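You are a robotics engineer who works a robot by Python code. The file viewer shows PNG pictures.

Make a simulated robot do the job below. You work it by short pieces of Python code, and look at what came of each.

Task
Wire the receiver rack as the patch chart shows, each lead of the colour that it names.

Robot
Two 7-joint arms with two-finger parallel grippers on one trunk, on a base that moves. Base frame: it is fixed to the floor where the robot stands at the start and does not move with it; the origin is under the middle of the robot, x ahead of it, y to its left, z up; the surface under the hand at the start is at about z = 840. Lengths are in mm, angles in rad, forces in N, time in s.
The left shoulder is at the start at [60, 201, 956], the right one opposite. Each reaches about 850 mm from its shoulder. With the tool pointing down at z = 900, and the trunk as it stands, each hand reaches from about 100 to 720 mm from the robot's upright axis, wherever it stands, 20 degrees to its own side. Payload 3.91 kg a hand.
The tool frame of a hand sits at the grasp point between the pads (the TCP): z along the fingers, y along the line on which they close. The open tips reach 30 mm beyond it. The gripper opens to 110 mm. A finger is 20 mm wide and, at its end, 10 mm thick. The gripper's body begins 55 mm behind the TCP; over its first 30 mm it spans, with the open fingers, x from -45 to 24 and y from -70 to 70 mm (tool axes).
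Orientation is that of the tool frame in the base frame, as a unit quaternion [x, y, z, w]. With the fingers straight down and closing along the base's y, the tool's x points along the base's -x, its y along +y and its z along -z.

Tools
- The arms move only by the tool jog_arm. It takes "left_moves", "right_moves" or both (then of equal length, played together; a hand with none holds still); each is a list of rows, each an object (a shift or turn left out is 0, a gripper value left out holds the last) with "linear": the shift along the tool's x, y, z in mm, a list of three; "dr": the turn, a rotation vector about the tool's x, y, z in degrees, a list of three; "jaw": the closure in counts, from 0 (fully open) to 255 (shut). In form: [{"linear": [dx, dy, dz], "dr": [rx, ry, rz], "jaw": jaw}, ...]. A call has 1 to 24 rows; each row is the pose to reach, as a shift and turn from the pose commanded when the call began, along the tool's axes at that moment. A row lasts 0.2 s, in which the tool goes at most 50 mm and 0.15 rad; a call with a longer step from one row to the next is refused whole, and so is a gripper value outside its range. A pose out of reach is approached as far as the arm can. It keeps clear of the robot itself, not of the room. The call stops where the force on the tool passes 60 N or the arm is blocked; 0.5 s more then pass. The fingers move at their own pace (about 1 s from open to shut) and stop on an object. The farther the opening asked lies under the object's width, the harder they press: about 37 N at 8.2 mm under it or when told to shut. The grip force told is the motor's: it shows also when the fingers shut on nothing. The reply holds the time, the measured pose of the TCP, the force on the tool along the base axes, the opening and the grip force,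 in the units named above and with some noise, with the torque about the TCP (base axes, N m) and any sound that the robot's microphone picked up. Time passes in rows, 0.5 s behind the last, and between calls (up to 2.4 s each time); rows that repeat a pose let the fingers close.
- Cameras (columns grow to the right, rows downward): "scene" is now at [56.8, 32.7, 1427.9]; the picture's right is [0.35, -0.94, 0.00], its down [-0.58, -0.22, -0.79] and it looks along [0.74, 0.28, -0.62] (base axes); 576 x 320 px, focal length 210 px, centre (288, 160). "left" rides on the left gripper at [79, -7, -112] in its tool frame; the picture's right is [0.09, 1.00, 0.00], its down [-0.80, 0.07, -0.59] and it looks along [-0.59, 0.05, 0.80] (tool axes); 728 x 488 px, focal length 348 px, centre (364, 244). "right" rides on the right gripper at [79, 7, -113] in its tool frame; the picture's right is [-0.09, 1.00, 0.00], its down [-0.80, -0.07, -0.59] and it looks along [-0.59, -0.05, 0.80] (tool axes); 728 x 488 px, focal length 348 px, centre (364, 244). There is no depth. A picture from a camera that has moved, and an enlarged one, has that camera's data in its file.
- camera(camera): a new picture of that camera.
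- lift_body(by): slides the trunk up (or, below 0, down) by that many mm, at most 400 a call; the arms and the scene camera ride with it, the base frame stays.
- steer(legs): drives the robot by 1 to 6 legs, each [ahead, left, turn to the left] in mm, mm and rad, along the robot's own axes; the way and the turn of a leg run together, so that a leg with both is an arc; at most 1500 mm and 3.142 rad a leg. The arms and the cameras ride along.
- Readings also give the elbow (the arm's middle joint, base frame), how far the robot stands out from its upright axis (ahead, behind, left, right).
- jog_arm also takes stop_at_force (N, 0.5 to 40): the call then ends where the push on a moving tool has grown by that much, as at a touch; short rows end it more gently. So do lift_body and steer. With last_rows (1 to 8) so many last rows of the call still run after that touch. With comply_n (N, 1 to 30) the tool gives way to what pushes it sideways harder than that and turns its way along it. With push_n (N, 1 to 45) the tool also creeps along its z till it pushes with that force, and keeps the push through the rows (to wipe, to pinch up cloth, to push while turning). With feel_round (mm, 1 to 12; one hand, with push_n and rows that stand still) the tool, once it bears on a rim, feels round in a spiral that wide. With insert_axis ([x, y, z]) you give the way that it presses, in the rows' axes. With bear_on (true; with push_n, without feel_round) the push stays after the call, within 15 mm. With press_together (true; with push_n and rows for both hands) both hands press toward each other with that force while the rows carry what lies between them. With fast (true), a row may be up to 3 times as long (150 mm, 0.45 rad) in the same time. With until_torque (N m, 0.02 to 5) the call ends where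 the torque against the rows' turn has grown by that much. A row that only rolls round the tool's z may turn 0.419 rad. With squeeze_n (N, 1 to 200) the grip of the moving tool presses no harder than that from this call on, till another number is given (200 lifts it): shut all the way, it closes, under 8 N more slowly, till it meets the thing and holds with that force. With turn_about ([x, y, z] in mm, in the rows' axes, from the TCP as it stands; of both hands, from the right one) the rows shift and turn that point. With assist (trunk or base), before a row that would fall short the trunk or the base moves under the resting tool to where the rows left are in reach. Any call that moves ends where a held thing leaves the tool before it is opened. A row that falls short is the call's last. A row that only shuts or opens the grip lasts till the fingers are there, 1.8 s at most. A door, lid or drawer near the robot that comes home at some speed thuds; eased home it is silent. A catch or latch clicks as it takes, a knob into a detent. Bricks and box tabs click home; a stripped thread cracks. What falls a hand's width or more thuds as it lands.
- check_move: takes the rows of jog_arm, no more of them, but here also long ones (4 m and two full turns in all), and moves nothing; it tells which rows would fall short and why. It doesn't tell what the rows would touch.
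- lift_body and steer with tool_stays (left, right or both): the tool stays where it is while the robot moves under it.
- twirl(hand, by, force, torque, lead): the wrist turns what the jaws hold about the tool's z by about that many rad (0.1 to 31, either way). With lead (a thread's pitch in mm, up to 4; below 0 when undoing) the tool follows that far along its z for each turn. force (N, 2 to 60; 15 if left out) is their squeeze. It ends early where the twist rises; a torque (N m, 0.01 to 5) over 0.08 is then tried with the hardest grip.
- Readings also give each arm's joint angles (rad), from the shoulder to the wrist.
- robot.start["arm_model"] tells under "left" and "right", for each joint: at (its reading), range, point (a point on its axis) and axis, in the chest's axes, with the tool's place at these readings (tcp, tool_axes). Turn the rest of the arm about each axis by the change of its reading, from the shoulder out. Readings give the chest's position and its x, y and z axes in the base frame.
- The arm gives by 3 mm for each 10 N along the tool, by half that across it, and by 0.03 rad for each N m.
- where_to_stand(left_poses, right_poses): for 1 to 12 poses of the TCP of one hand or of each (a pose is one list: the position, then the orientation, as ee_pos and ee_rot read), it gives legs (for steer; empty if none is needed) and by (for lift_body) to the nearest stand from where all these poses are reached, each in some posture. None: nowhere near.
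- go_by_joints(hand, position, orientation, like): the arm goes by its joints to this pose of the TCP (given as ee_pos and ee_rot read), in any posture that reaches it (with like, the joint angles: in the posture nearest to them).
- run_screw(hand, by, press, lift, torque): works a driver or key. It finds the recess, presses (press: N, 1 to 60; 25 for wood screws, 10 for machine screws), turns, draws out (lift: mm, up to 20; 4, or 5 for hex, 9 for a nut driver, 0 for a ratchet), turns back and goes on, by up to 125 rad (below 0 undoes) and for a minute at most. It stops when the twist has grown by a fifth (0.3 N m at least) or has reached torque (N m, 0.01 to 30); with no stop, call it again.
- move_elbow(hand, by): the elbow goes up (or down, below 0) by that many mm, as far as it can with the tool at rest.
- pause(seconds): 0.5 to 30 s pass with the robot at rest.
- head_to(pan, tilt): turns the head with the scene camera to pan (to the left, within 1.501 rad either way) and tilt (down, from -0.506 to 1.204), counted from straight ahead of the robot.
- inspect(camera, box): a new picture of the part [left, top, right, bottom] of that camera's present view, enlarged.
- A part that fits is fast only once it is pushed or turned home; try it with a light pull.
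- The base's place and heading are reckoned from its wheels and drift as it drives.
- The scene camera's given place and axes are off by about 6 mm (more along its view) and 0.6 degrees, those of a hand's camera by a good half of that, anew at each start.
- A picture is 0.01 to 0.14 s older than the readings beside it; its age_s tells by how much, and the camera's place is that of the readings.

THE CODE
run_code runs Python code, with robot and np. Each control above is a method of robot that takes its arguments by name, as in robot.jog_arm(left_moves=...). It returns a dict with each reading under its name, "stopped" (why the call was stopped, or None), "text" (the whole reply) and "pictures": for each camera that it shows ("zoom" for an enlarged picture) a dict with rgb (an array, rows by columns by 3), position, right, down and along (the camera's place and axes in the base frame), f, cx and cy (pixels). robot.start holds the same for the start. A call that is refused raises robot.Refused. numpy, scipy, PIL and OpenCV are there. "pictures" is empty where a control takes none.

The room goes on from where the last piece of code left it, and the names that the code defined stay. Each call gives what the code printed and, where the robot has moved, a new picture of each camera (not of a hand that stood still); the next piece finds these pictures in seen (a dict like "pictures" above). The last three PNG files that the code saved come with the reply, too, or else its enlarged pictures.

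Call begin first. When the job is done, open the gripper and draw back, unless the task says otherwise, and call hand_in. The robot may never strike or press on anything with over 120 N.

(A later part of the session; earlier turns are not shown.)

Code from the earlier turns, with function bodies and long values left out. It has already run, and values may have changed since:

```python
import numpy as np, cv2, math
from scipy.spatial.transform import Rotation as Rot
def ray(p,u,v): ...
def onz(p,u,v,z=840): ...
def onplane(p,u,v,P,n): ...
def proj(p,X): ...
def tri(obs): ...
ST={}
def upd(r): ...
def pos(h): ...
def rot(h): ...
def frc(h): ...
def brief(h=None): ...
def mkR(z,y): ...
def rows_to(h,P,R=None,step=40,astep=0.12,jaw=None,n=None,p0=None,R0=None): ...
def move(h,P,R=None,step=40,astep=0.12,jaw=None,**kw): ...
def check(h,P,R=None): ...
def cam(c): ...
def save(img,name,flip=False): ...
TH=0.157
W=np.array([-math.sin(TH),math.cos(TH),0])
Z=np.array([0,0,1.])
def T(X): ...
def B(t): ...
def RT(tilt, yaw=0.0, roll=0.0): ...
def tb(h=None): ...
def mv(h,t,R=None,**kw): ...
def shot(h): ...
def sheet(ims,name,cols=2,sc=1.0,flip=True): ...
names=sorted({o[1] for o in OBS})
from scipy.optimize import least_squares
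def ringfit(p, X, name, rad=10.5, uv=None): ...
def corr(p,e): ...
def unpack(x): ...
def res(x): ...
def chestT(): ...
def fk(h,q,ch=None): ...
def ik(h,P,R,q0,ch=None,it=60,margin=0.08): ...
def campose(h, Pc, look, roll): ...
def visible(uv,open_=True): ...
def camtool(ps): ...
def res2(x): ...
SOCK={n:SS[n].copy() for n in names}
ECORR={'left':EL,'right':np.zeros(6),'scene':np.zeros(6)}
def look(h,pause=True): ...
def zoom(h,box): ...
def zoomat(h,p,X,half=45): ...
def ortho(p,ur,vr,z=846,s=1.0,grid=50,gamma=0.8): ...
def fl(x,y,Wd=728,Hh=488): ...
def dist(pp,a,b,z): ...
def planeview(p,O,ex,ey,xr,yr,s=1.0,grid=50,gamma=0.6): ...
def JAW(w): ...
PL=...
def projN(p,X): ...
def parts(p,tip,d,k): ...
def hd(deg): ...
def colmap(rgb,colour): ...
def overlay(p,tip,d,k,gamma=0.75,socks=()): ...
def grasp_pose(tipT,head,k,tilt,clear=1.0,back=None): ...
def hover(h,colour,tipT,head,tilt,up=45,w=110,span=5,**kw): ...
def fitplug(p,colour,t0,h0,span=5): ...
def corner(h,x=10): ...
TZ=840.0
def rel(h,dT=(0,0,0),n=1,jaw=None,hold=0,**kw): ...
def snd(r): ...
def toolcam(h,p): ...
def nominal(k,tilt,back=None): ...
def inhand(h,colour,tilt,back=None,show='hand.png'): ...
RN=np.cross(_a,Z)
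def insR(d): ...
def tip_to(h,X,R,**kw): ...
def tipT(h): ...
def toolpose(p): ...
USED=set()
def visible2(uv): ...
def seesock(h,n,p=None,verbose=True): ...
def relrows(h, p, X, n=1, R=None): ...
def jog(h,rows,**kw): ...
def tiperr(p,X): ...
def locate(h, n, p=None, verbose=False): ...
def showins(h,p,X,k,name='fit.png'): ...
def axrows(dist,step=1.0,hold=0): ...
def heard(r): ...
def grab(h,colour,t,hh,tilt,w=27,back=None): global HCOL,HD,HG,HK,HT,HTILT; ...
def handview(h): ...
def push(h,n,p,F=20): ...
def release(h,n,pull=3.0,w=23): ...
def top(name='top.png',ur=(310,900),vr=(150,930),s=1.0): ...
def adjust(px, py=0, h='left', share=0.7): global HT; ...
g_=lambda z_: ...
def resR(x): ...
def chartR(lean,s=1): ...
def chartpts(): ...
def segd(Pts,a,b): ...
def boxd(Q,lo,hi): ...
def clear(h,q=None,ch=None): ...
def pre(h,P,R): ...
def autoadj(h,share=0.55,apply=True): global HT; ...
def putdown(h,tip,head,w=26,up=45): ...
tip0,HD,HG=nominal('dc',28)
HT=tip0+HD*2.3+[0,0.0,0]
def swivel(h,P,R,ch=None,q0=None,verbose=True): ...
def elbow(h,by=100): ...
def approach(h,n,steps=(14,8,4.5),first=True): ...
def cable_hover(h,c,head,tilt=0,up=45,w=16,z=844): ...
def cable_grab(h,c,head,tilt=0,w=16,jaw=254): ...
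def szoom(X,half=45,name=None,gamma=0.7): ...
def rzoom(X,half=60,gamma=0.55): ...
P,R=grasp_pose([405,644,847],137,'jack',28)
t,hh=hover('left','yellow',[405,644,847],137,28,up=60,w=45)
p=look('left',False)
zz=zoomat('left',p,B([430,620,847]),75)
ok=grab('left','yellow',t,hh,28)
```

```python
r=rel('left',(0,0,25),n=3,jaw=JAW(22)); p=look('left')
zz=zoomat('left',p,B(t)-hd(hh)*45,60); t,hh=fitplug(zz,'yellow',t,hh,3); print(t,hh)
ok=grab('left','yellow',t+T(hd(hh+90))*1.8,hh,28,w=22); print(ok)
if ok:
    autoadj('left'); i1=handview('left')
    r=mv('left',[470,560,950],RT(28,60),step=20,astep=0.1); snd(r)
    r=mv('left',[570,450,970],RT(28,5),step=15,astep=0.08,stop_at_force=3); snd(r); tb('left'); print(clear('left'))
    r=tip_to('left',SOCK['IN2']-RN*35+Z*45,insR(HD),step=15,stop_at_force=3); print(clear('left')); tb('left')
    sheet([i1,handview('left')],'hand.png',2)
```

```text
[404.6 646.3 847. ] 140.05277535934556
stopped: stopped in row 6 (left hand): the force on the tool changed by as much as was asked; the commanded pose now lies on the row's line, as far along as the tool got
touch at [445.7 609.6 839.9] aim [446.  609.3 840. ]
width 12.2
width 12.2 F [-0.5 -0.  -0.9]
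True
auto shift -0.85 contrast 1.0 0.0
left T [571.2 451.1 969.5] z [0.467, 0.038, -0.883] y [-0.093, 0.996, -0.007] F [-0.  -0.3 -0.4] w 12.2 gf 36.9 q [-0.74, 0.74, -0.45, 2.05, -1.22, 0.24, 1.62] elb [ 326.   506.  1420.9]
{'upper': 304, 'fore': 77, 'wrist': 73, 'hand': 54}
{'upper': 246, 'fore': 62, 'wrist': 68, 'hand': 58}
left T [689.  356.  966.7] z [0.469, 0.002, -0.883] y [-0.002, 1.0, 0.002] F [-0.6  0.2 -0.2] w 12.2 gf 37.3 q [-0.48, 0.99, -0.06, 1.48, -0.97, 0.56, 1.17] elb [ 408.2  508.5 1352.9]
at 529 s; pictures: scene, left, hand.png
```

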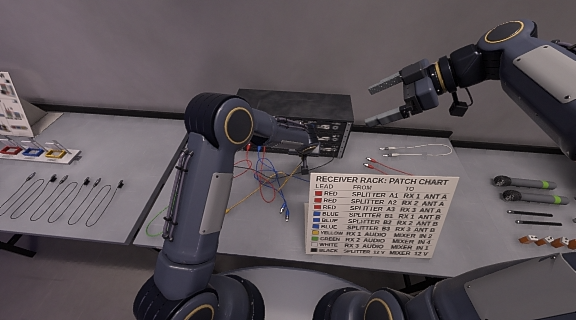

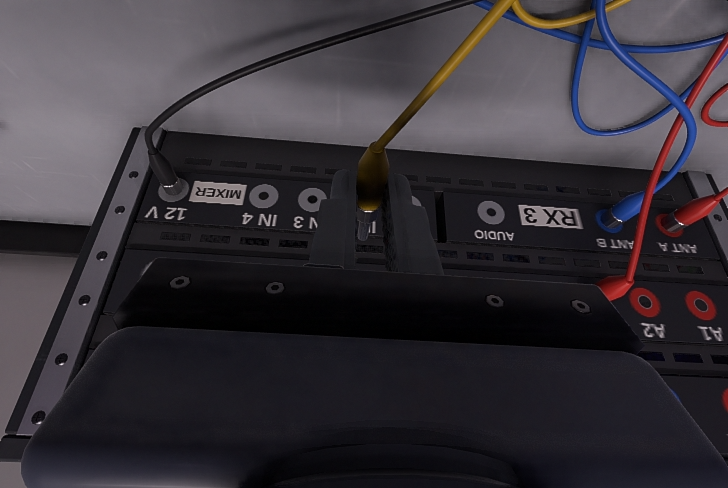

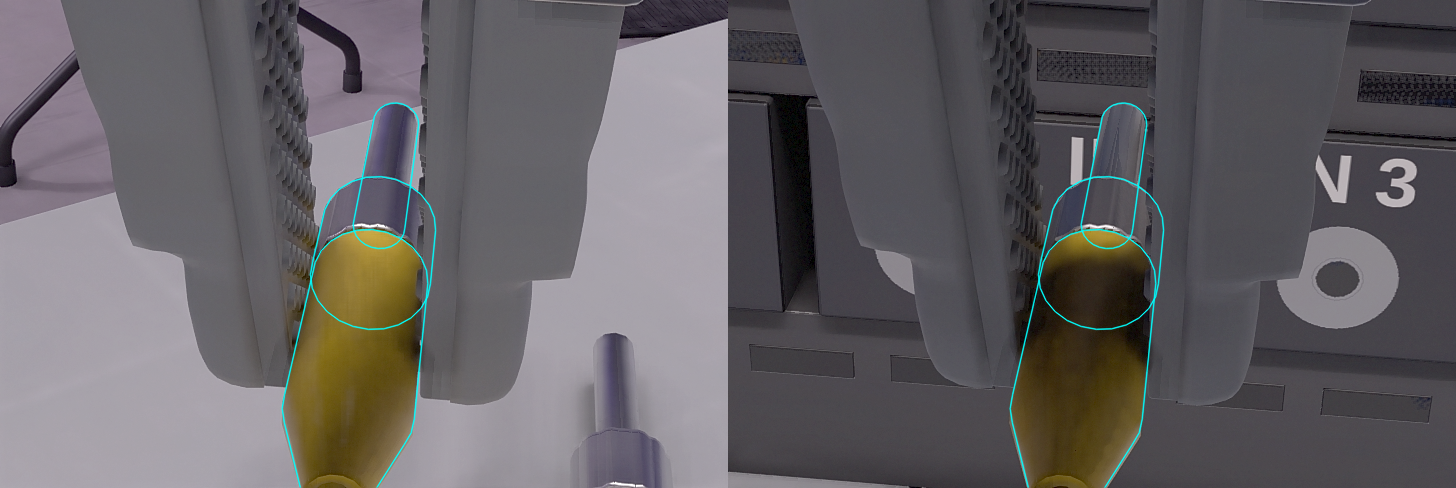

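```python
def pushjack(h,n,p,F=20):
    X=SOCK[n]; e_,_=tiperr(p,X)
    r=jog(h,axrows(-e_[0]+16,1.5),stop_at_force=7)
    p=locate(h,n); e_,a_=tiperr(p,X); print('part way',e_,a_,'F',T(frc(h)))
    if e_[0]<8: return None,p
    return push(h,n,p,F)
p=approach('left','IN2',first=False)
snap,p=pushjack('left','IN2',p); showins('left',p,SOCK['IN2'],HK,'in.png')
if snap: ok=release('left','IN2',w=21); print(ok,clear('left'))
```

```text
{'upper': 214, 'fore': 55, 'wrist': 72, 'hand': 89}
['IN4', 'R3U'] [-0.3, 1.2, -2.1] [-0.4, -0.0, 0.0] 0.15
[-4.2  0.2  0.1] [-0.   0.1 -0. ]
part way [14.3 -0.1 -0.2] [-0.   0.2  0. ] F [-3.1  0.8 -0.4]
SOUND ['heard: snap']
stopped: stopped in row 20 (left hand): the force on the tool changed by as much as was asked; the commanded pose now lies on the row's line, as far along as the tool got
after push [29.1 -0.  -0.3] [-0.   0.5  0.2] F [-5.5  1.2  1. ] heard snap
pull test [29.  -0.1 -0.2] F [ 6.  -1.1 -1.5]
True {'upper': 249, 'fore': 75, 'wrist': 81, 'hand': 58}
at 551 s; pictures: scene, left, aim.png, in.png
```

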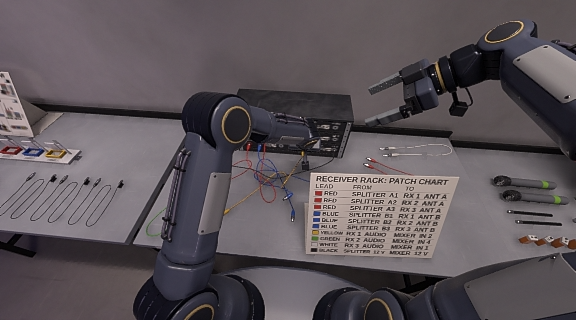

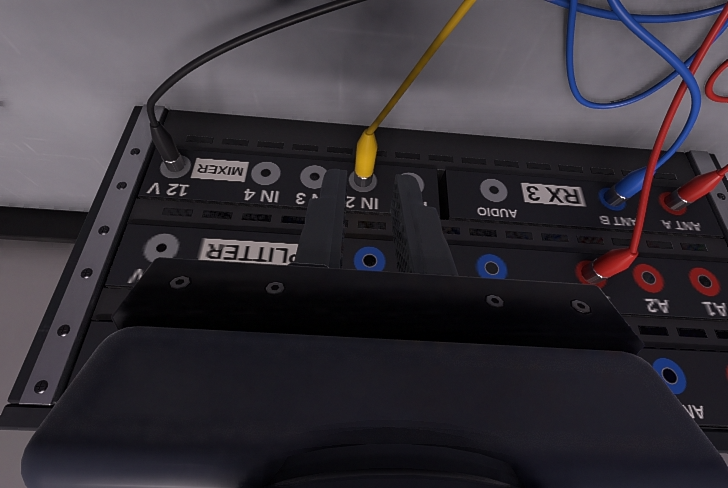

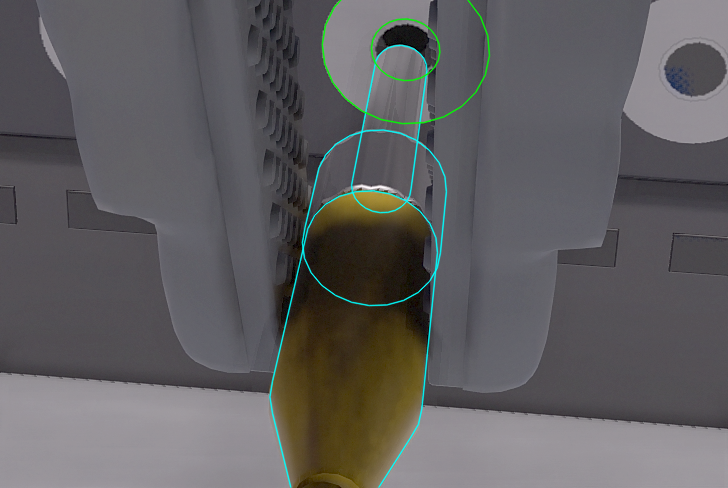

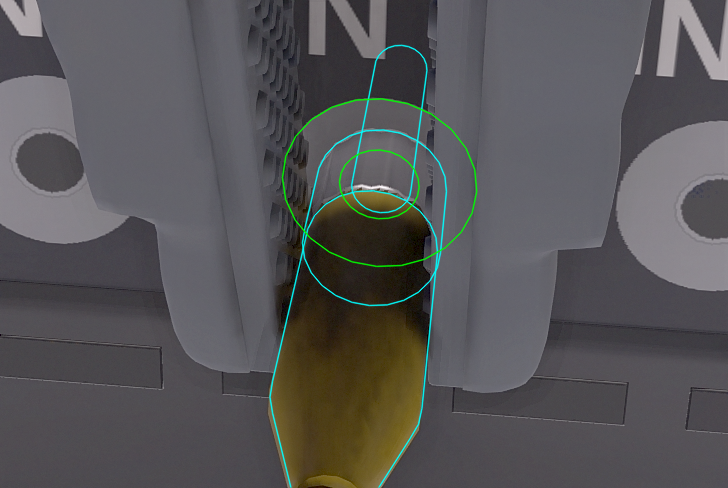

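```python
def release(h,n,pull=2.5,w=23):
    X=SOCK[n]; fu=T(frc(h))[0]
    r=jog(h,axrows((fu-pull)/(2.2 if fu<-10 else 2.8),1.5,hold=2)); fu=T(frc(h))[0]
    if fu<pull-1.5: r=jog(h,axrows((fu-pull)/2.8,1.5,hold=2)); fu=T(frc(h))[0]
    p=locate(h,n); e_,a_=tiperr(p,X); print('pull test',e_,'F',T(frc(h)))
    if e_[0]<PL[HK]['pin']-3.8: print('NOT HOLDING'); return False
    r=jog(h,axrows(fu/2.5,1.5,hold=1))
    r=rel(h,jaw=JAW(w),hold=1); snd(r)
    r=rel(h,(-12,0,22),n=3); snd(r)
    r=rel(h,(-45,0,40),n=3); snd(r); USED.add(n); return True
r=mv('left',[640,460,1100],RT(20)); print(clear('left'))
r=mv('left',[500,520,1180],RT(0),jaw=0); p=look('left')
save(ortho(p,(400,780),(220,720),z=846,s=0.55),'o1.png')
r=mv('left',[420,800,1200],RT(10)); top(vr=(-100,930),s=1.1);
```

```text
{'upper': 326, 'fore': 194, 'wrist': 161, 'hand': 114}
at 556 s; pictures: scene, left, o1.png, top.png
```

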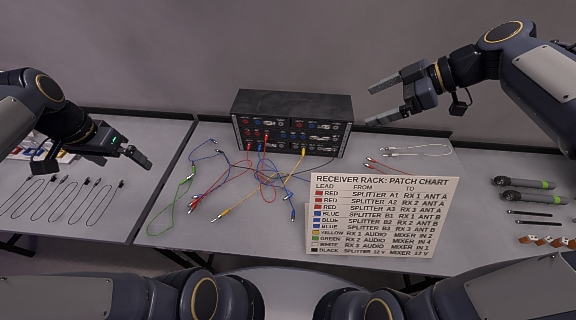

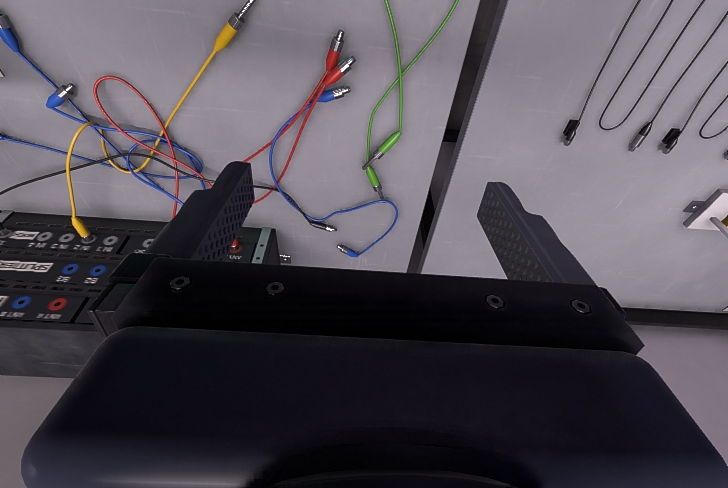

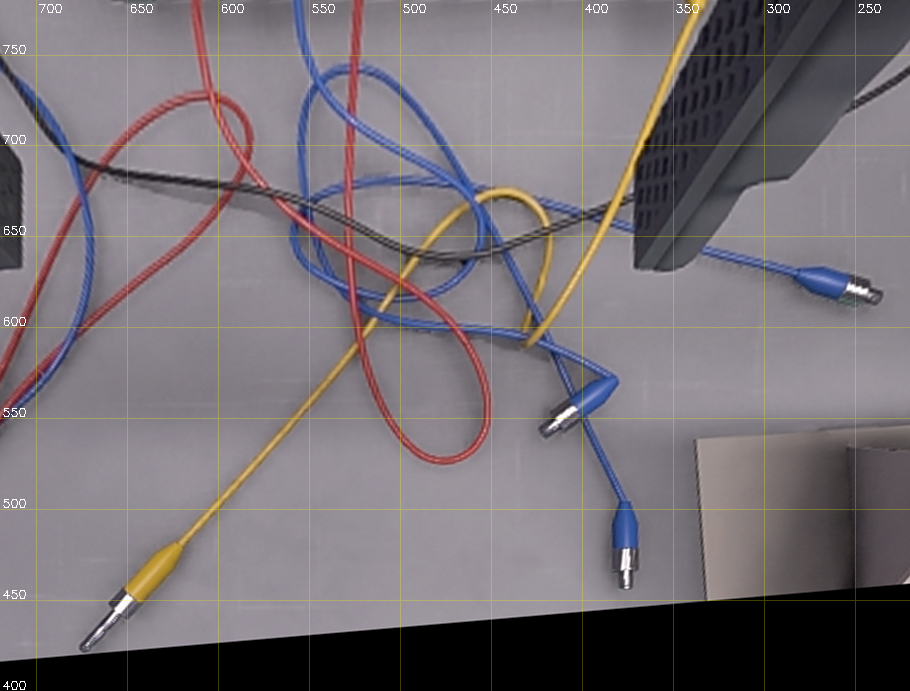

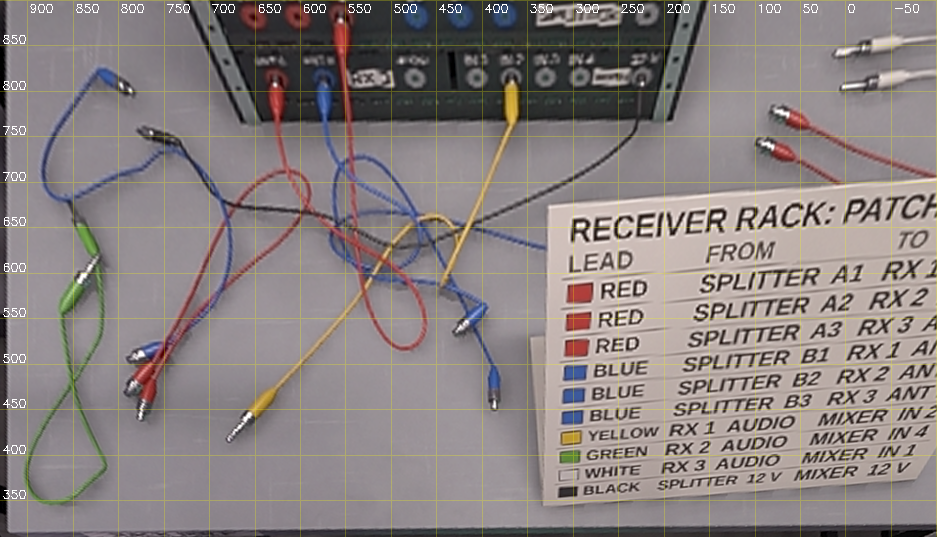

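```python
c0,C0=chestT(); bT=T([*ST['robot x, y, heading'][:2],0]); print(bT)
def chest_at(u,v,dz=0,dyaw=0):
    return B([u,v,0])+Z*(c0[2]+dz), Rot.from_euler('z',dyaw).as_matrix()@C0
q0=[0.3,1.2,0.3,0.8,0,0.8,-1.2]
for nm,tip,hdg in(('near',[818,-14,847],99),('far',[858,-6,847],99)):
    Cc=B(tip)-hd(hdg)*55.5
    for mis,tilt in((0,28),(15,28),(25,28),(25,35)):
        R=RT(tilt,hdg-mis); P=np.r_[Cc[:2],TZ]-R.apply([10,0,30])
        for bu,bv,dz,dy in((125,0,0,0),(125,0,-70,0),(105,-20,-50,0.3)):
            ch=chest_at(bu,bv,dz,dy); q,ok=ik('right',P,R,q0,ch,margin=0.05)
            print(nm,mis,tilt,(bu,bv,dz,dy),ok,round(float(np.linalg.norm(P-R.apply([0,0,205])-fk('right',q,ch)[2][1]))),clear('right',q,ch) if ok else '')
```

```text
[ 97.9 361.8   0. ]
near 0 28 (125, 0, 0, 0) False 663 
near 0 28 (125, 0, -70, 0) False 658 
near 0 28 (105, -20, -50, 0.3) True 622 {'upper': 89, 'fore': 115, 'wrist': 295, 'hand': 242}
near 15 28 (125, 0, 0, 0) True 637 {'upper': 82, 'fore': 95, 'wrist': 270, 'hand': 242}
near 15 28 (125, 0, -70, 0) True 632 {'upper': 85, 'fore': 98, 'wrist': 270, 'hand': 242}
near 15 28 (105, -20, -50, 0.3) True 596 {'upper': 110, 'fore': 131, 'wrist': 270, 'hand': 242}
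near 25 28 (125, 0, 0, 0) True 620 {'upper': 104, 'fore': 110, 'wrist': 253, 'hand': 236}
near 25 28 (125, 0, -70, 0) True 615 {'upper': 100, 'fore': 106, 'wrist': 253, 'hand': 236}
near 25 28 (105, -20, -50, 0.3) True 578 {'upper': 118, 'fore': 132, 'wrist': 253, 'hand': 236}
near 25 35 (125, 0, 0, 0) True 614 {'upper': 124, 'fore': 130, 'wrist': 257, 'hand': 236}
near 25 35 (125, 0, -70, 0) True 607 {'upper': 123, 'fore': 129, 'wrist': 257, 'hand': 236}
near 25 35 (105, -20, -50, 0.3) True 572 {'upper': 135, 'fore': 150, 'wrist': 257, 'hand': 236}
far 0 28 (125, 0, 0, 0) False 704 
far 0 28 (125, 0, -70, 0) False 699 
far 0 28 (105, -20, -50, 0.3) False 662 
far 15 28 (125, 0, 0, 0) False 677 
far 15 28 (125, 0, -70, 0) False 672 
far 15 28 (105, -20, -50, 0.3) True 636 {'upper': 68, 'fore': 92, 'wrist': 306, 'hand': 277}
far 25 28 (125, 0, 0, 0) False 660 
far 25 28 (125, 0, -70, 0) False 655 
far 25 28 (105, -20, -50, 0.3) True 619 {'upper': 83, 'fore': 108, 'wrist': 289, 'hand': 269}
far 25 35 (125, 0, 0, 0) False 654 
far 25 35 (125, 0, -70, 0) True 648 {'upper': 63, 'fore': 82, 'wrist': 291, 'hand': 268}
far 25 35 (105, -20, -50, 0.3) True 612 {'upper': 103, 'fore': 129, 'wrist': 291, 'hand': 268}
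at 556 s; pictures: none, as the robot has not moved
```

```python
r=mv('left',[400,760,1290],RT(20)); r=mv('right',[560,100,1290],RT(25,30)); tb()
def base(): b=ST['robot x, y, heading']; return np.r_[T([b[0],b[1],0])[:2],b[2]]
def drive(du,dv,**kw):
    a=base()[2]-TH; r=upd(robot.steer(legs=[[du*math.cos(a)+dv*math.sin(a),-du*math.sin(a)+dv*math.cos(a),0]],**kw)); snd(r); print('base',np.round(base(),3).tolist(),r['stopped'],clear('left'),clear('right')); return r
drive(0,-362)
r=upd(robot.head_to(pan=0.0,tilt=0.95))
p=look('right')
```

```text
left T [ 398.4  758.1 1288.8] z [0.338, -0.001, -0.941] y [-0.001, 1.0, -0.001] F [ 0.8 -0.   0.1] w 109.8 gf 0.1 q [0.16, -0.37, -0.1, 1.69, -0.26, 1.39, -0.34] elb [  37.3  653.2 1439.6]
right T [ 559.4   99.7 1291.1] z [0.367, 0.21, -0.906] y [-0.495, 0.869, 0.001] F [-0.6  0.6  0.3] w 110.0 gf 0.1 q [0.01, 0.04, 0.06, 1.47, -0.14, 1.26, -0.51] elb [ 172.2   45.2 1453.1]
base [95.229, -4.748, 0.169] None {'upper': 255, 'fore': 373, 'wrist': 309, 'hand': 180} {'upper': 286, 'fore': 388, 'wrist': 330, 'hand': 213}
at 564 s; pictures: scene, right, left
```

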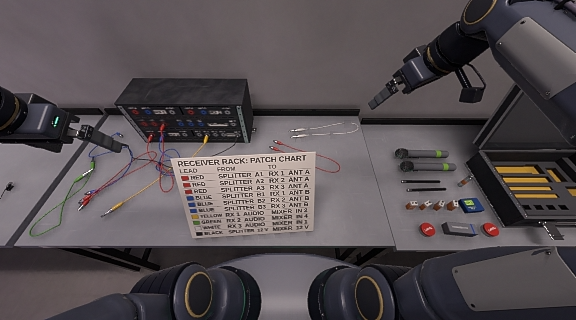

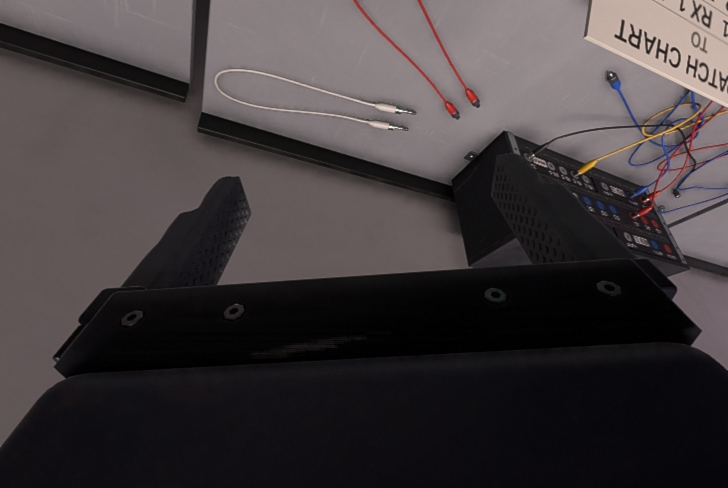

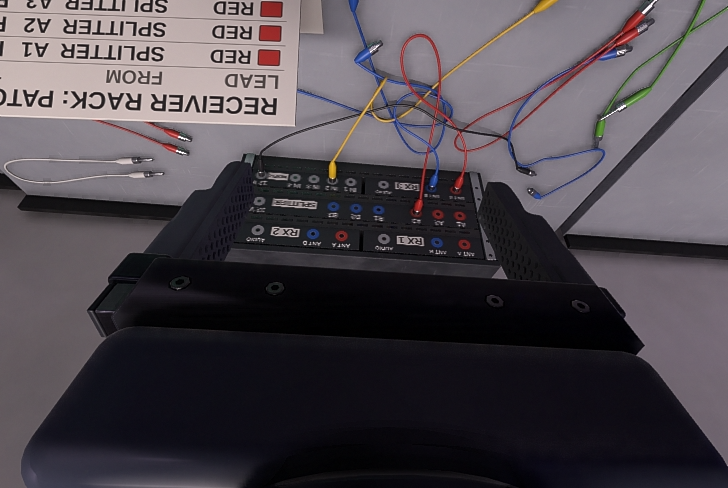

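```python
DR=Rot.identity(); DT=np.zeros(3); RAW={}
def upd(r):
    for k,v in r.items():
        if k not in('pictures','text'): RAW[k]=v
    fix(); return r
def fix():
    ST.update(RAW)
    for h in('left','right'):
        if h+'_ee_pos' not in RAW: continue
        ST[h+'_ee_pos']=DR.apply(RAW[h+'_ee_pos'])+DT; ST[h+'_elbow']=DR.apply(RAW[h+'_elbow'])+DT
        ST[h+'_ee_rot']=(DR*Rot.from_quat(RAW[h+'_ee_rot'])).as_quat()
    ST['chest position']=DR.apply(RAW['chest position'])+DT; ST['chest axes']=DR.apply(np.array(RAW['chest axes']))
    b=RAW['robot x, y, heading']; x=DR.apply([b[0],b[1],0])+DT; ST['robot x, y, heading']=[x[0],x[1],b[2]+DR.as_rotvec()[2]]
def wp(p,R=None,t=None):
    R=DR if R is None else R; t=DT if t is None else t
    q=dict(p); q['position']=R.apply(np.array(p['position'],float))+t
    for k in('right','down','along'): q[k]=R.apply(np.array(p[k],float))
    return q
def cam(c): return wp(robot.camera(camera=c)['pictures'][c])
def zoom(h,box):
    p=corr(wp(robot.inspect(camera=h,box=[float(b) for b in box])['pictures']['zoom']),ECORR[h]); p['h']=h; return p
def visible2(uv):
    u,v=uv
    if not(25<u<703 and 25<v<240): return False
    if 296<u<358 and v>148: return False
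    if 378<u<462 and v>148: return False
    return True
def register(h,vis=None,span=16):
    global DR,DT
    p=look(h); vis=vis or (visible if ST[h+'_grip_width']>80 else visible2)
    ms=[m for m in names if m not in USED and vis(proj(p,SOCK[m]))]
    best=None
    for dv in np.arange(-span,span+1,4):
        for dz in np.arange(-span,span+1,4):
            rs=[ringfit(p,SOCK[m]+W*dv+Z*dz,m) for m in ms[:8]]; s=sum(x[1] for x in rs)
            if best is None or s>best[0]: best=(s,dv,dz,np.median([x[2] for x in rs],0))
    sh=W*(best[1]-best[3][0])+Z*(best[2]-best[3][1]); ob=[]
    for m in ms:
        uv,sc,off,_=ringfit(p,SOCK[m]+sh,m)
        if sc>25 and np.abs(off).max()<3.2: ob.append((m,uv))
    b=np.r_[ST['robot x, y, heading'][:2],0]
    def tr(x): R=Rot.from_euler('z',x[2]); return R,b+B([x[0],x[1],x[3]])-R.apply(b)
    f_=lambda x: np.concatenate([(proj(wp(p,*tr(x)),SOCK[m])-uv)/0.5 for m,uv in ob]+[[x[0]/10,x[1]/10,x[2]/0.012,x[3]/1.2]])
    o=least_squares(f_,np.zeros(4),loss='soft_l1',f_scale=2); x=o.x.copy(); x[3]=0; R,t=tr(x)
    print('register',len(ob),'rings; shift',np.round(o.x,4).tolist(),'rms',round(float(np.sqrt(np.mean(o.fun[:-4]**2))),2))
    if len(ob)>=3: DT=R.apply(DT)+t; DR=R*DR; fix()
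    print('base',np.round(base(),3).tolist())
upd(robot.pause(seconds=0.5)); register('left')
```

```text
register 12 rings; shift [0.684, 4.8889, -0.0024, -0.324] rms 0.19
base [95.929, 0.24, 0.167]
at 565 s; pictures: scene
```

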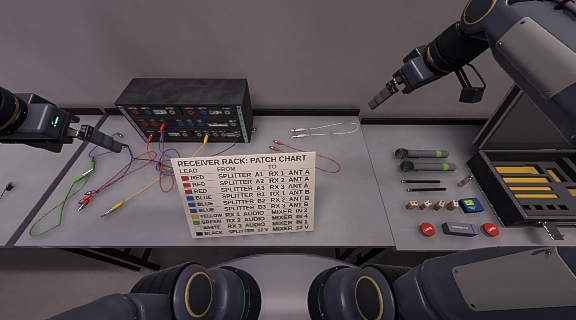

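```python
drive(28,0)
_colmap0=colmap
def colmap(rgb,colour):
    if colour!='white': return _colmap0(rgb,colour)
    f=cv2.GaussianBlur(rgb,(0,0),1.5).astype(np.float32)+4; s=f.sum(2); x=(0.5*(f[...,0]+f[...,1])-f[...,2])/s
    m=np.median(x); return np.clip((x-m-0.006)/0.012,0,1)
Cc=B([818,-14,847])-hd(99)*55.5; R=RT(28,80); P=np.r_[Cc[:2],TZ]-R.apply([10,0,30])
pre('right',P+Z*55,R); pre('right',P,R)
r=mv('right',[720,-170,1130],RT(28,70)); tb('right'); print(clear('right'))
r=move('right',P+Z*60,R,jaw=JAW(60),step=25); tb('right'); print(clear('right'))
p=look('right'); zz=zoomat('right',p,B([825,-55,847]),70)
t,hh=fitplug(zz,'white',[818,-14,847],99,6); print(t,hh)
sheet([overlay(zz,B(t),hd(hh),'jack'),np.repeat((colmap(zz['rgb'],'white')*255).astype(np.uint8)[...,None],3,2)],'fit.png',2)
```

```text
base [125.406, 5.933, 0.167] None {'upper': 229, 'fore': 363, 'wrist': 299, 'hand': 171} {'upper': 262, 'fore': 385, 'wrist': 329, 'hand': 215}
pre True [0.04, 1.34, 0.2, 0.6, -0.07, 1.12, -1.37] {'upper': 112, 'fore': 120, 'wrist': 258, 'hand': 244}
pre True [0.07, 1.45, 0.21, 0.55, -0.08, 1.07, -1.42] {'upper': 93, 'fore': 104, 'wrist': 263, 'hand': 241}
right T [ 720.7 -170.8 1129.6] z [0.158, 0.439, -0.884] y [-0.939, 0.343, 0.002] F [0.  0.  0.4] w 110.0 gf 0.0 q [0.11, 0.62, 0.17, 1.23, 0.0, 1.13, -1.22] elb [ 384.2 -309.4 1386.6]
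{'upper': 261, 'fore': 263, 'wrist': 231, 'hand': 178}
right T [825.3 -74.8 933.5] z [0.086, 0.461, -0.883] y [-0.985, 0.174, -0.005] F [-0.2  0.8  0.4] w 59.9 gf 0.1 q [0.03, 1.31, 0.19, 0.64, -0.06, 1.1, -1.37] elb [ 515.8 -234.7 1213.5]
{'upper': 119, 'fore': 126, 'wrist': 256, 'hand': 242}
[820.2 -11.6 847. ] 100.71914353752234
at 571 s; pictures: scene, right, left, fit.png
```

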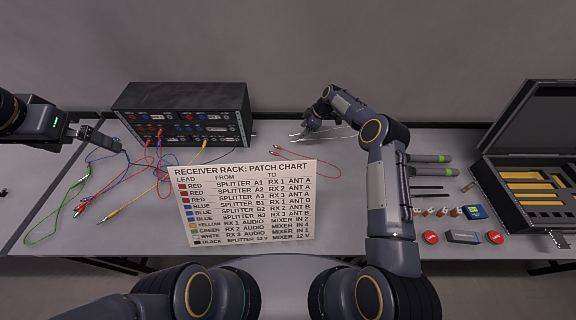

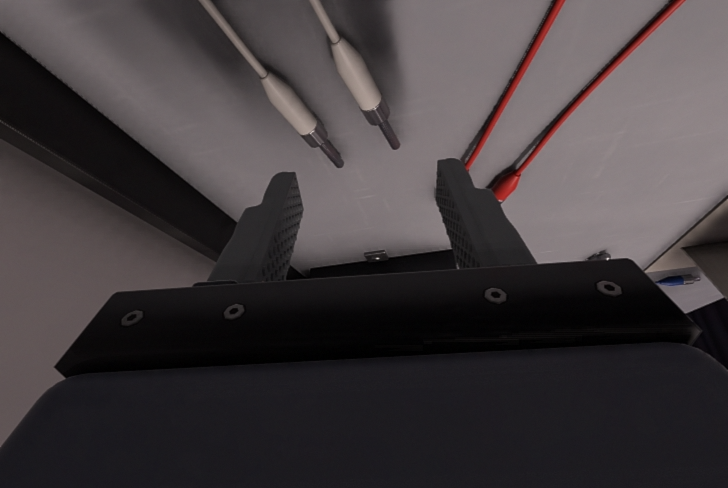

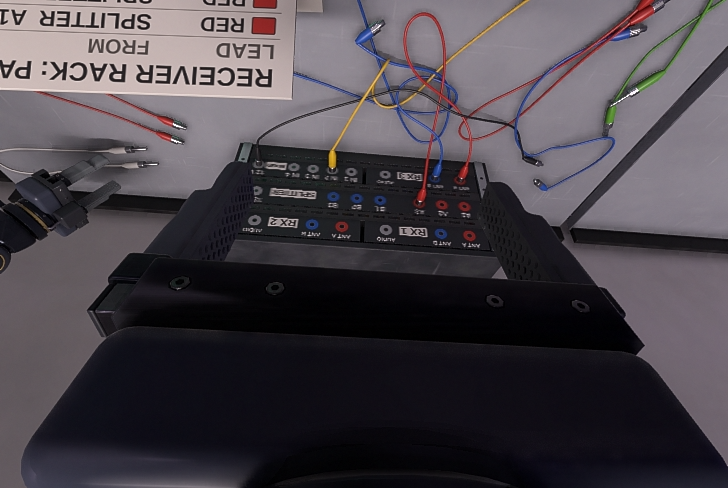

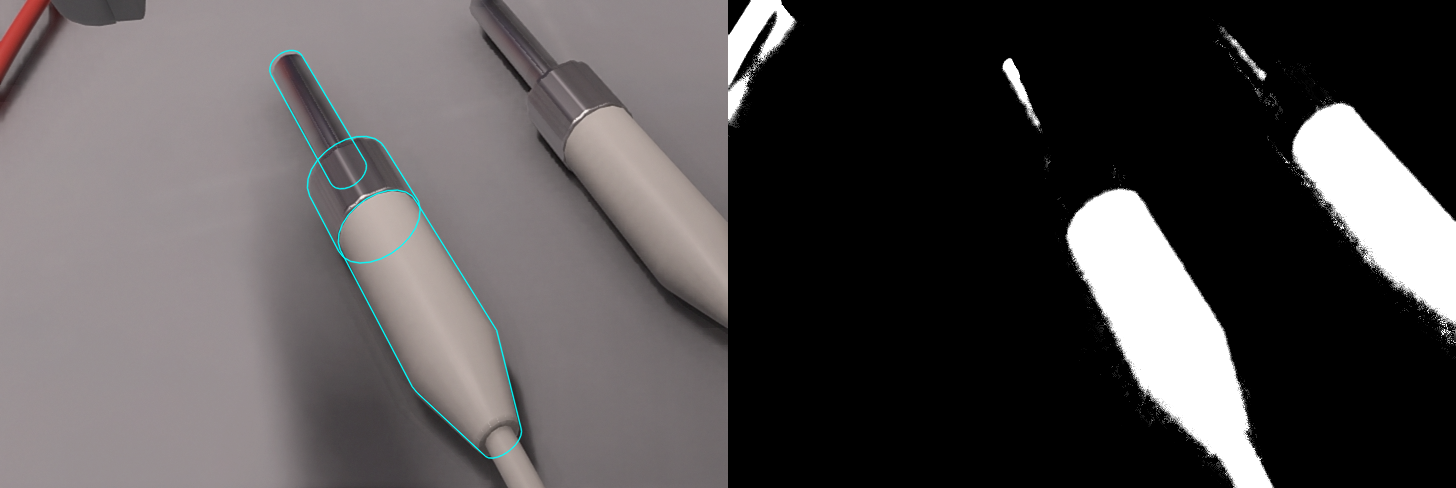

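```python
def virt(t,hh,h2,k): L=PL[k]['pin']+PL[k]['back']-4.5; return t-T(hd(hh))*L+T(hd(h2))*L
ok=grab('right','white',virt(t,hh,82,'jack'),82,28,w=30); print(ok); tb('right')
if ok: autoadj('right')
```

```text
stopped: stopped in row 7 (right hand): the force on the tool changed by as much as was asked; the commanded pose now lies on the row's line, as far along as the tool got
touch at [829.8 -66.6 840.5] aim [829.1 -66.2 840. ]
width 12.3
width 12.3 F [ 0.1 -0.4 -0.8]
True
right T [828.6 -70.6 910.9] z [0.062, 0.464, -0.884] y [-0.991, 0.137, 0.002] F [ 0.1 -0.4 -0.8] w 12.3 gf 37.1 q [0.04, 1.4, 0.2, 0.53, -0.06, 1.15, -1.42] elb [ 524.3 -226.4 1184.2]
auto shift -2.45 contrast 1.0 0.0
at 578 s; pictures: scene, right, hand.png
```

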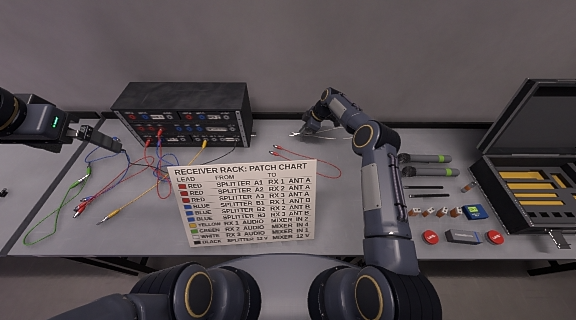

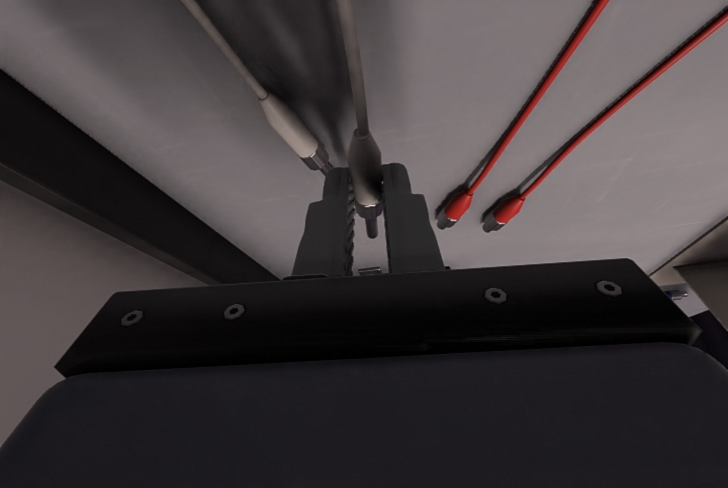

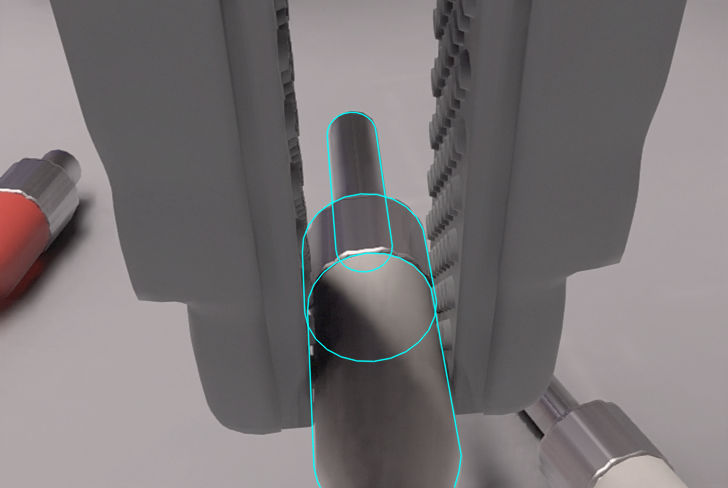

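```python
r=mv('right',[800,-110,1020],RT(28,70),step=20); r=mv('right',[700,-170,1120],RT(28,40),step=20); tb('right'); print(clear('right'))
c0,C0=chestT()
Rm=insR(HD)
for bv in(480,560,620,680):
    for n,s in(('IN1',35),('IN1',-30),('R3U',35)):
        ch=chest_at(98,bv); q,ok=ik('right',SOCK[n]-RN*s-Rm.apply(HT),Rm,[0.4,0.9,0.4,1.6,0,0.3,0],ch); print(bv,n,s,ok,clear('right',q,ch))
```

```text
right T [ 698.8 -169.8 1119.7] z [0.357, 0.304, -0.883] y [-0.645, 0.765, 0.003] F [-0.5 -0.   0. ] w 12.3 gf 37.0 q [-0.05, 0.47, -0.01, 1.54, -0.04, 0.77, -0.69] elb [ 343.1 -292.1 1418.9]
{'upper': 263, 'fore': 222, 'wrist': 185, 'hand': 134}
480 IN1 35 True {'upper': 183, 'fore': 49, 'wrist': 75, 'hand': 87}
480 IN1 -30 True {'upper': 148, 'fore': 75, 'wrist': 134, 'hand': 142}
480 R3U 35 True {'upper': 186, 'fore': 92, 'wrist': 119, 'hand': 125}
560 IN1 35 True {'upper': 185, 'fore': 53, 'wrist': 75, 'hand': 88}
560 IN1 -30 True {'upper': 153, 'fore': 80, 'wrist': 134, 'hand': 142}
560 R3U 35 True {'upper': 195, 'fore': 98, 'wrist': 118, 'hand': 125}
620 IN1 35 True {'upper': 190, 'fore': 53, 'wrist': 75, 'hand': 88}
620 IN1 -30 True {'upper': 157, 'fore': 81, 'wrist': 134, 'hand': 142}
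620 R3U 35 True {'upper': 203, 'fore': 100, 'wrist': 119, 'hand': 125}
680 IN1 35 True {'upper': 195, 'fore': 52, 'wrist': 75, 'hand': 88}
680 IN1 -30 True {'upper': 160, 'fore': 79, 'wrist': 134, 'hand': 142}
680 R3U 35 True {'upper': 212, 'fore': 101, 'wrist': 119, 'hand': 125}
at 582 s; pictures: scene, right
```

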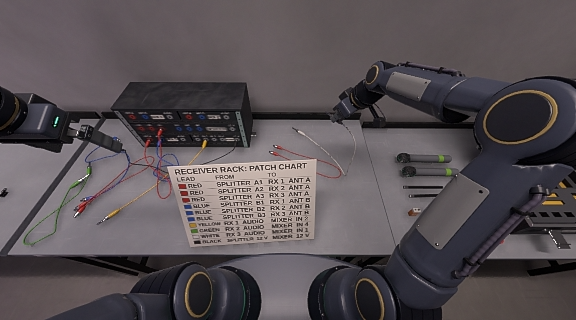

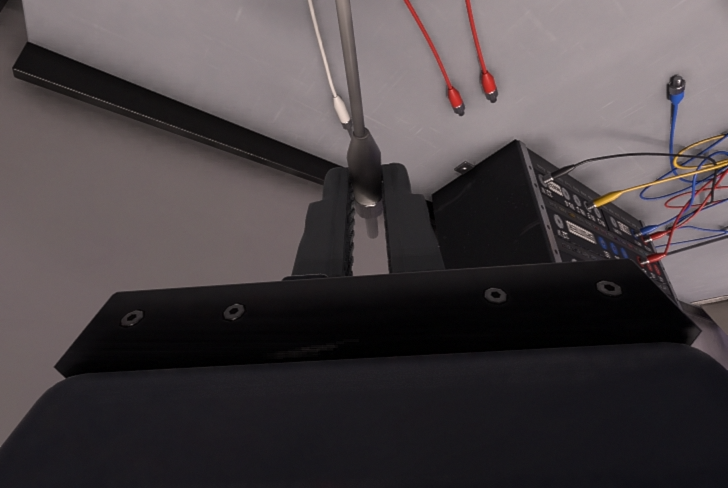

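```python
r=mv('right',[725,-170,1200],RT(28,25),step=20)
drive(-27,0)
drive(0,260); i1=top(None,ur=(520,950),vr=(-380,400),s=1.0)
r=rel('right',(0,0,-70),n=4)
drive(0,250); i2=top(None,ur=(520,950),vr=(-380,400),s=1.0); tb('right')
sheet([i1,i2],'top.png',1,flip=False)
```

```text
base [98.743, 2.623, 0.167] None {'upper': 254, 'fore': 374, 'wrist': 311, 'hand': 182} {'upper': 285, 'fore': 272, 'wrist': 230, 'hand': 175}
base [98.976, 264.911, 0.169] None {'upper': 277, 'fore': 483, 'wrist': 435, 'hand': 343} {'upper': 258, 'fore': 244, 'wrist': 210, 'hand': 150}
base [103.008, 515.548, 0.165] None {'upper': 437, 'fore': 661, 'wrist': 634, 'hand': 573} {'upper': 245, 'fore': 187, 'wrist': 162, 'hand': 93}
right T [ 696.7  342.7 1129.9] z [0.431, 0.199, -0.88] y [-0.421, 0.907, -0.001] F [ 1.   0.3 -0.7] w 12.3 gf 37.1 q [-0.18, 0.51, -0.12, 1.48, -0.14, 0.73, -0.34] elb [ 321.2  244.3 1425.7]
at 592 s; pictures: scene, right, left, top.png
```

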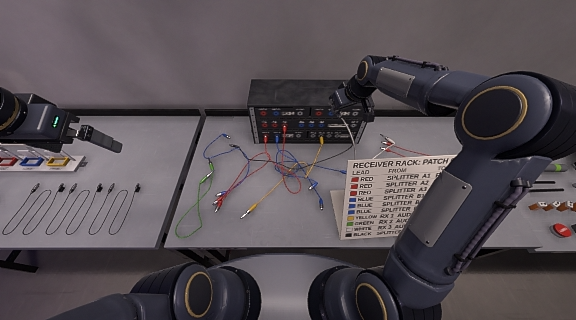

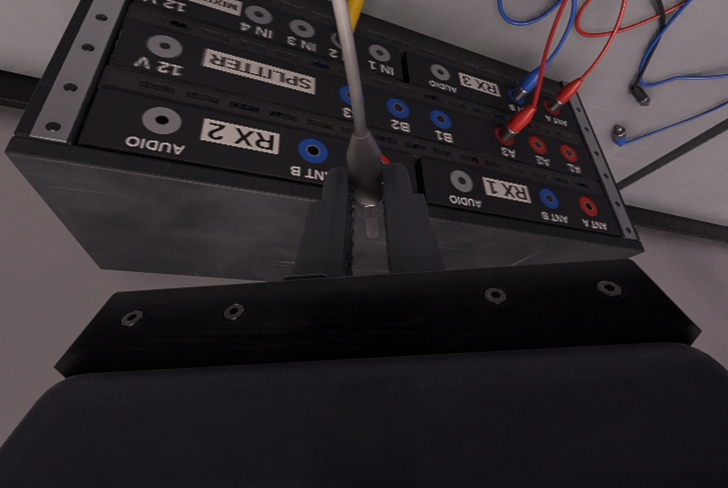

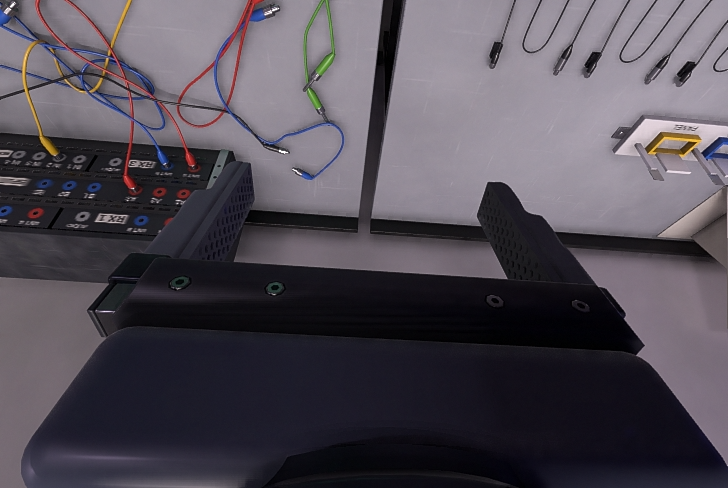

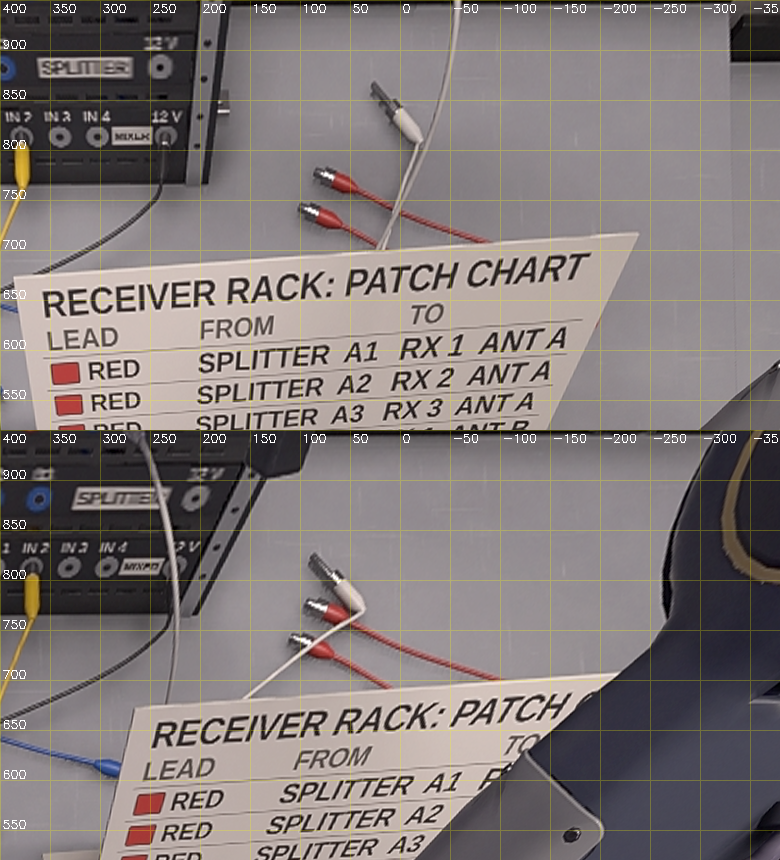

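```python
Rm=insR(HD)
r=tip_to('right',SOCK['IN1']-RN*45+Z*150,Rm,step=15,stop_at_force=3); print(clear('right'))
register('right')
r=tip_to('right',SOCK['IN1']-RN*35+Z*50,Rm,step=15,stop_at_force=3); print(clear('right')); tb('right')
save(handview('right'),'hand.png',True)
p=approach('right','IN1',first=False)
```

```text
{'upper': 243, 'fore': 137, 'wrist': 120, 'hand': 52}
register 11 rings; shift [1.8661, -4.579, -0.0041, 1.9842] rms 0.6
base [104.858, 510.871, 0.161]
{'upper': 206, 'fore': 76, 'wrist': 87, 'hand': 64}
right T [691.6 392.6 974.1] z [0.464, -0.0, -0.886] y [-0.003, 1.0, -0.002] F [ 0.2  0.1 -0.6] w 12.3 gf 36.4 q [-0.51, 0.86, -0.47, 1.65, -0.29, 0.28, 0.44] elb [ 383.8  357.7 1383.2]
{'upper': 178, 'fore': 57, 'wrist': 85, 'hand': 96}
few rings 0
few rings 1
few rings 0
few rings 1
['R3U'] [1.3, 2.0, -0.3] [-0.6, 0.4, 0.2] 0.13
[-3.4  2.9  3. ] [ 0.  -0.1 -0. ]
few rings 1
[-4.6  0.4  0.2] [ 0.  -0.1 -0.1]
at 608 s; pictures: scene, right, hand.png, aim.png
```

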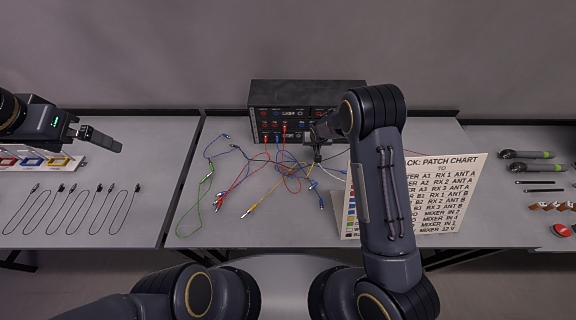

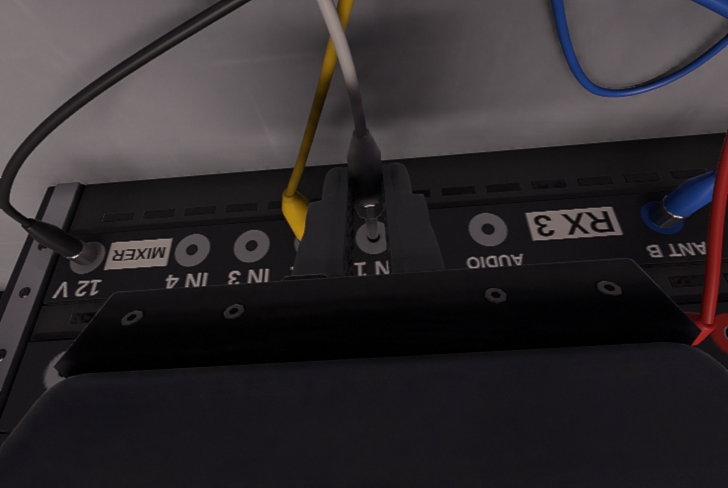

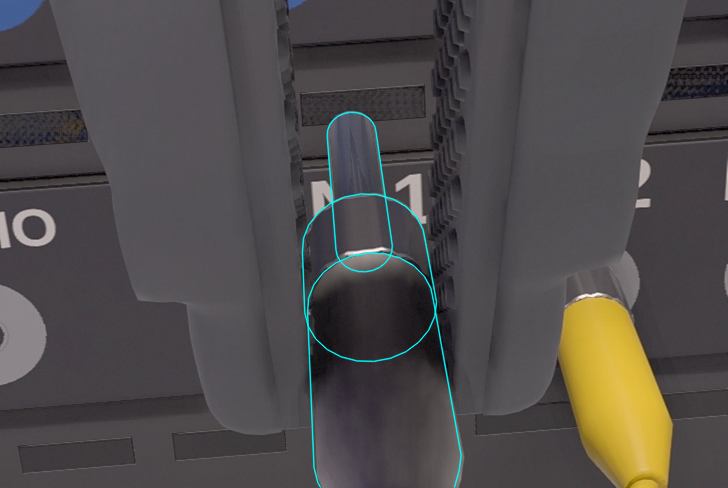

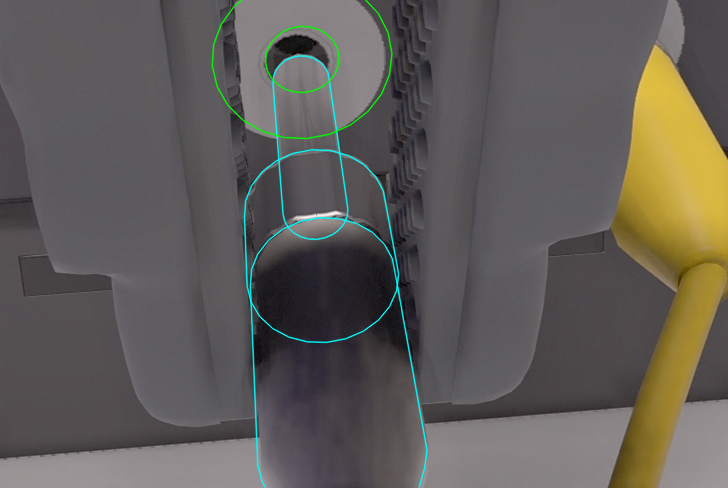

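```python
def vis_h(h,uv,mg=22):
    u,v=uv; edge=(256+(u-157)*0.065) if h=='left' else (259+(630-u)*0.058)
    if u<(110 if h=='left' else 75) or u>(625 if h=='left' else 650): edge+=15
    if not(mg<u<728-mg and mg<v<edge-mg+2): return False
    if 292<u<360 and v>148: return False
    if 378<u<458 and v>148: return False
    return True
def locate(h,n,p=None,verbose=False):
    p=p or look(h); q=p; e=np.zeros(6)
    for it in range(2):
        ob=[]
        for m in names:
            if m in USED or m==n or np.linalg.norm(SOCK[m]-SOCK[n])>230: continue
            if vis_h(h,proj(q,SOCK[m])):
                uv2,sc,off,_=ringfit(q,SOCK[m],m)
                if sc>25 and (np.abs(off).max()<3.2 or it==0): ob.append((m,uv2))
        if not ob: break
        f_=lambda e: np.concatenate([(proj(corr(p,e),SOCK[m])-uv)/0.35 for m,uv in ob]+[e[:3]/0.0025,e[3:]/(1.5 if h=='left' else 2.2)])
        o=least_squares(f_,np.zeros(6),loss='soft_l1',f_scale=2); e=o.x; q=corr(p,e)
    if len(ob)<2: print('few rings',len(ob))
    if verbose and ob: print([m for m,_ in ob],np.round(e[3:],1).tolist(),np.round(e[:3]*1000,1).tolist(),round(float(np.sqrt(np.mean(o.fun[:-6]**2))),2))
    q=dict(q); q['e']=e; return q
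X=SOCK['IN1']
for it in range(3):
    p=locate('right','IN1',verbose=True); e_,a_=tiperr(p,X); print(e_,a_)
    if np.hypot(e_[1],e_[2])<0.5 or it==2: break
    r=jog('right',relrows('right',p,X-RN*4,1))
def showins(h,p,X,k,name='fit.png'):
    zz=zoom(h,[300,150,440,250] if k!='jack' else [295,165,445,265]); zz=corr(zz,p.get('e',np.zeros(6))); P0,R0=toolpose(p)
    im=overlay(zz,P0+R0.apply(HT),R0.apply(HD),k,0.55,[X])
    if name: save(im,name,True)
    return im
showins('right',p,X,HK,'aim.png');
```

```text
['IN3', 'IN4', 'R3U'] [1.0, 1.9, -3.4] [-0.5, -0.2, -1.2] 0.33
[-7.  -0.5  1.7] [ 0.  -0.1 -0.1]
['IN3', 'IN4', 'R3U'] [0.9, 1.5, -3.2] [-0.4, 0.1, -1.8] 0.2
[-3.5 -0.2 -0.3] [ 0.  -0.  -0.1]
at 609 s; pictures: scene, right, aim.png
```

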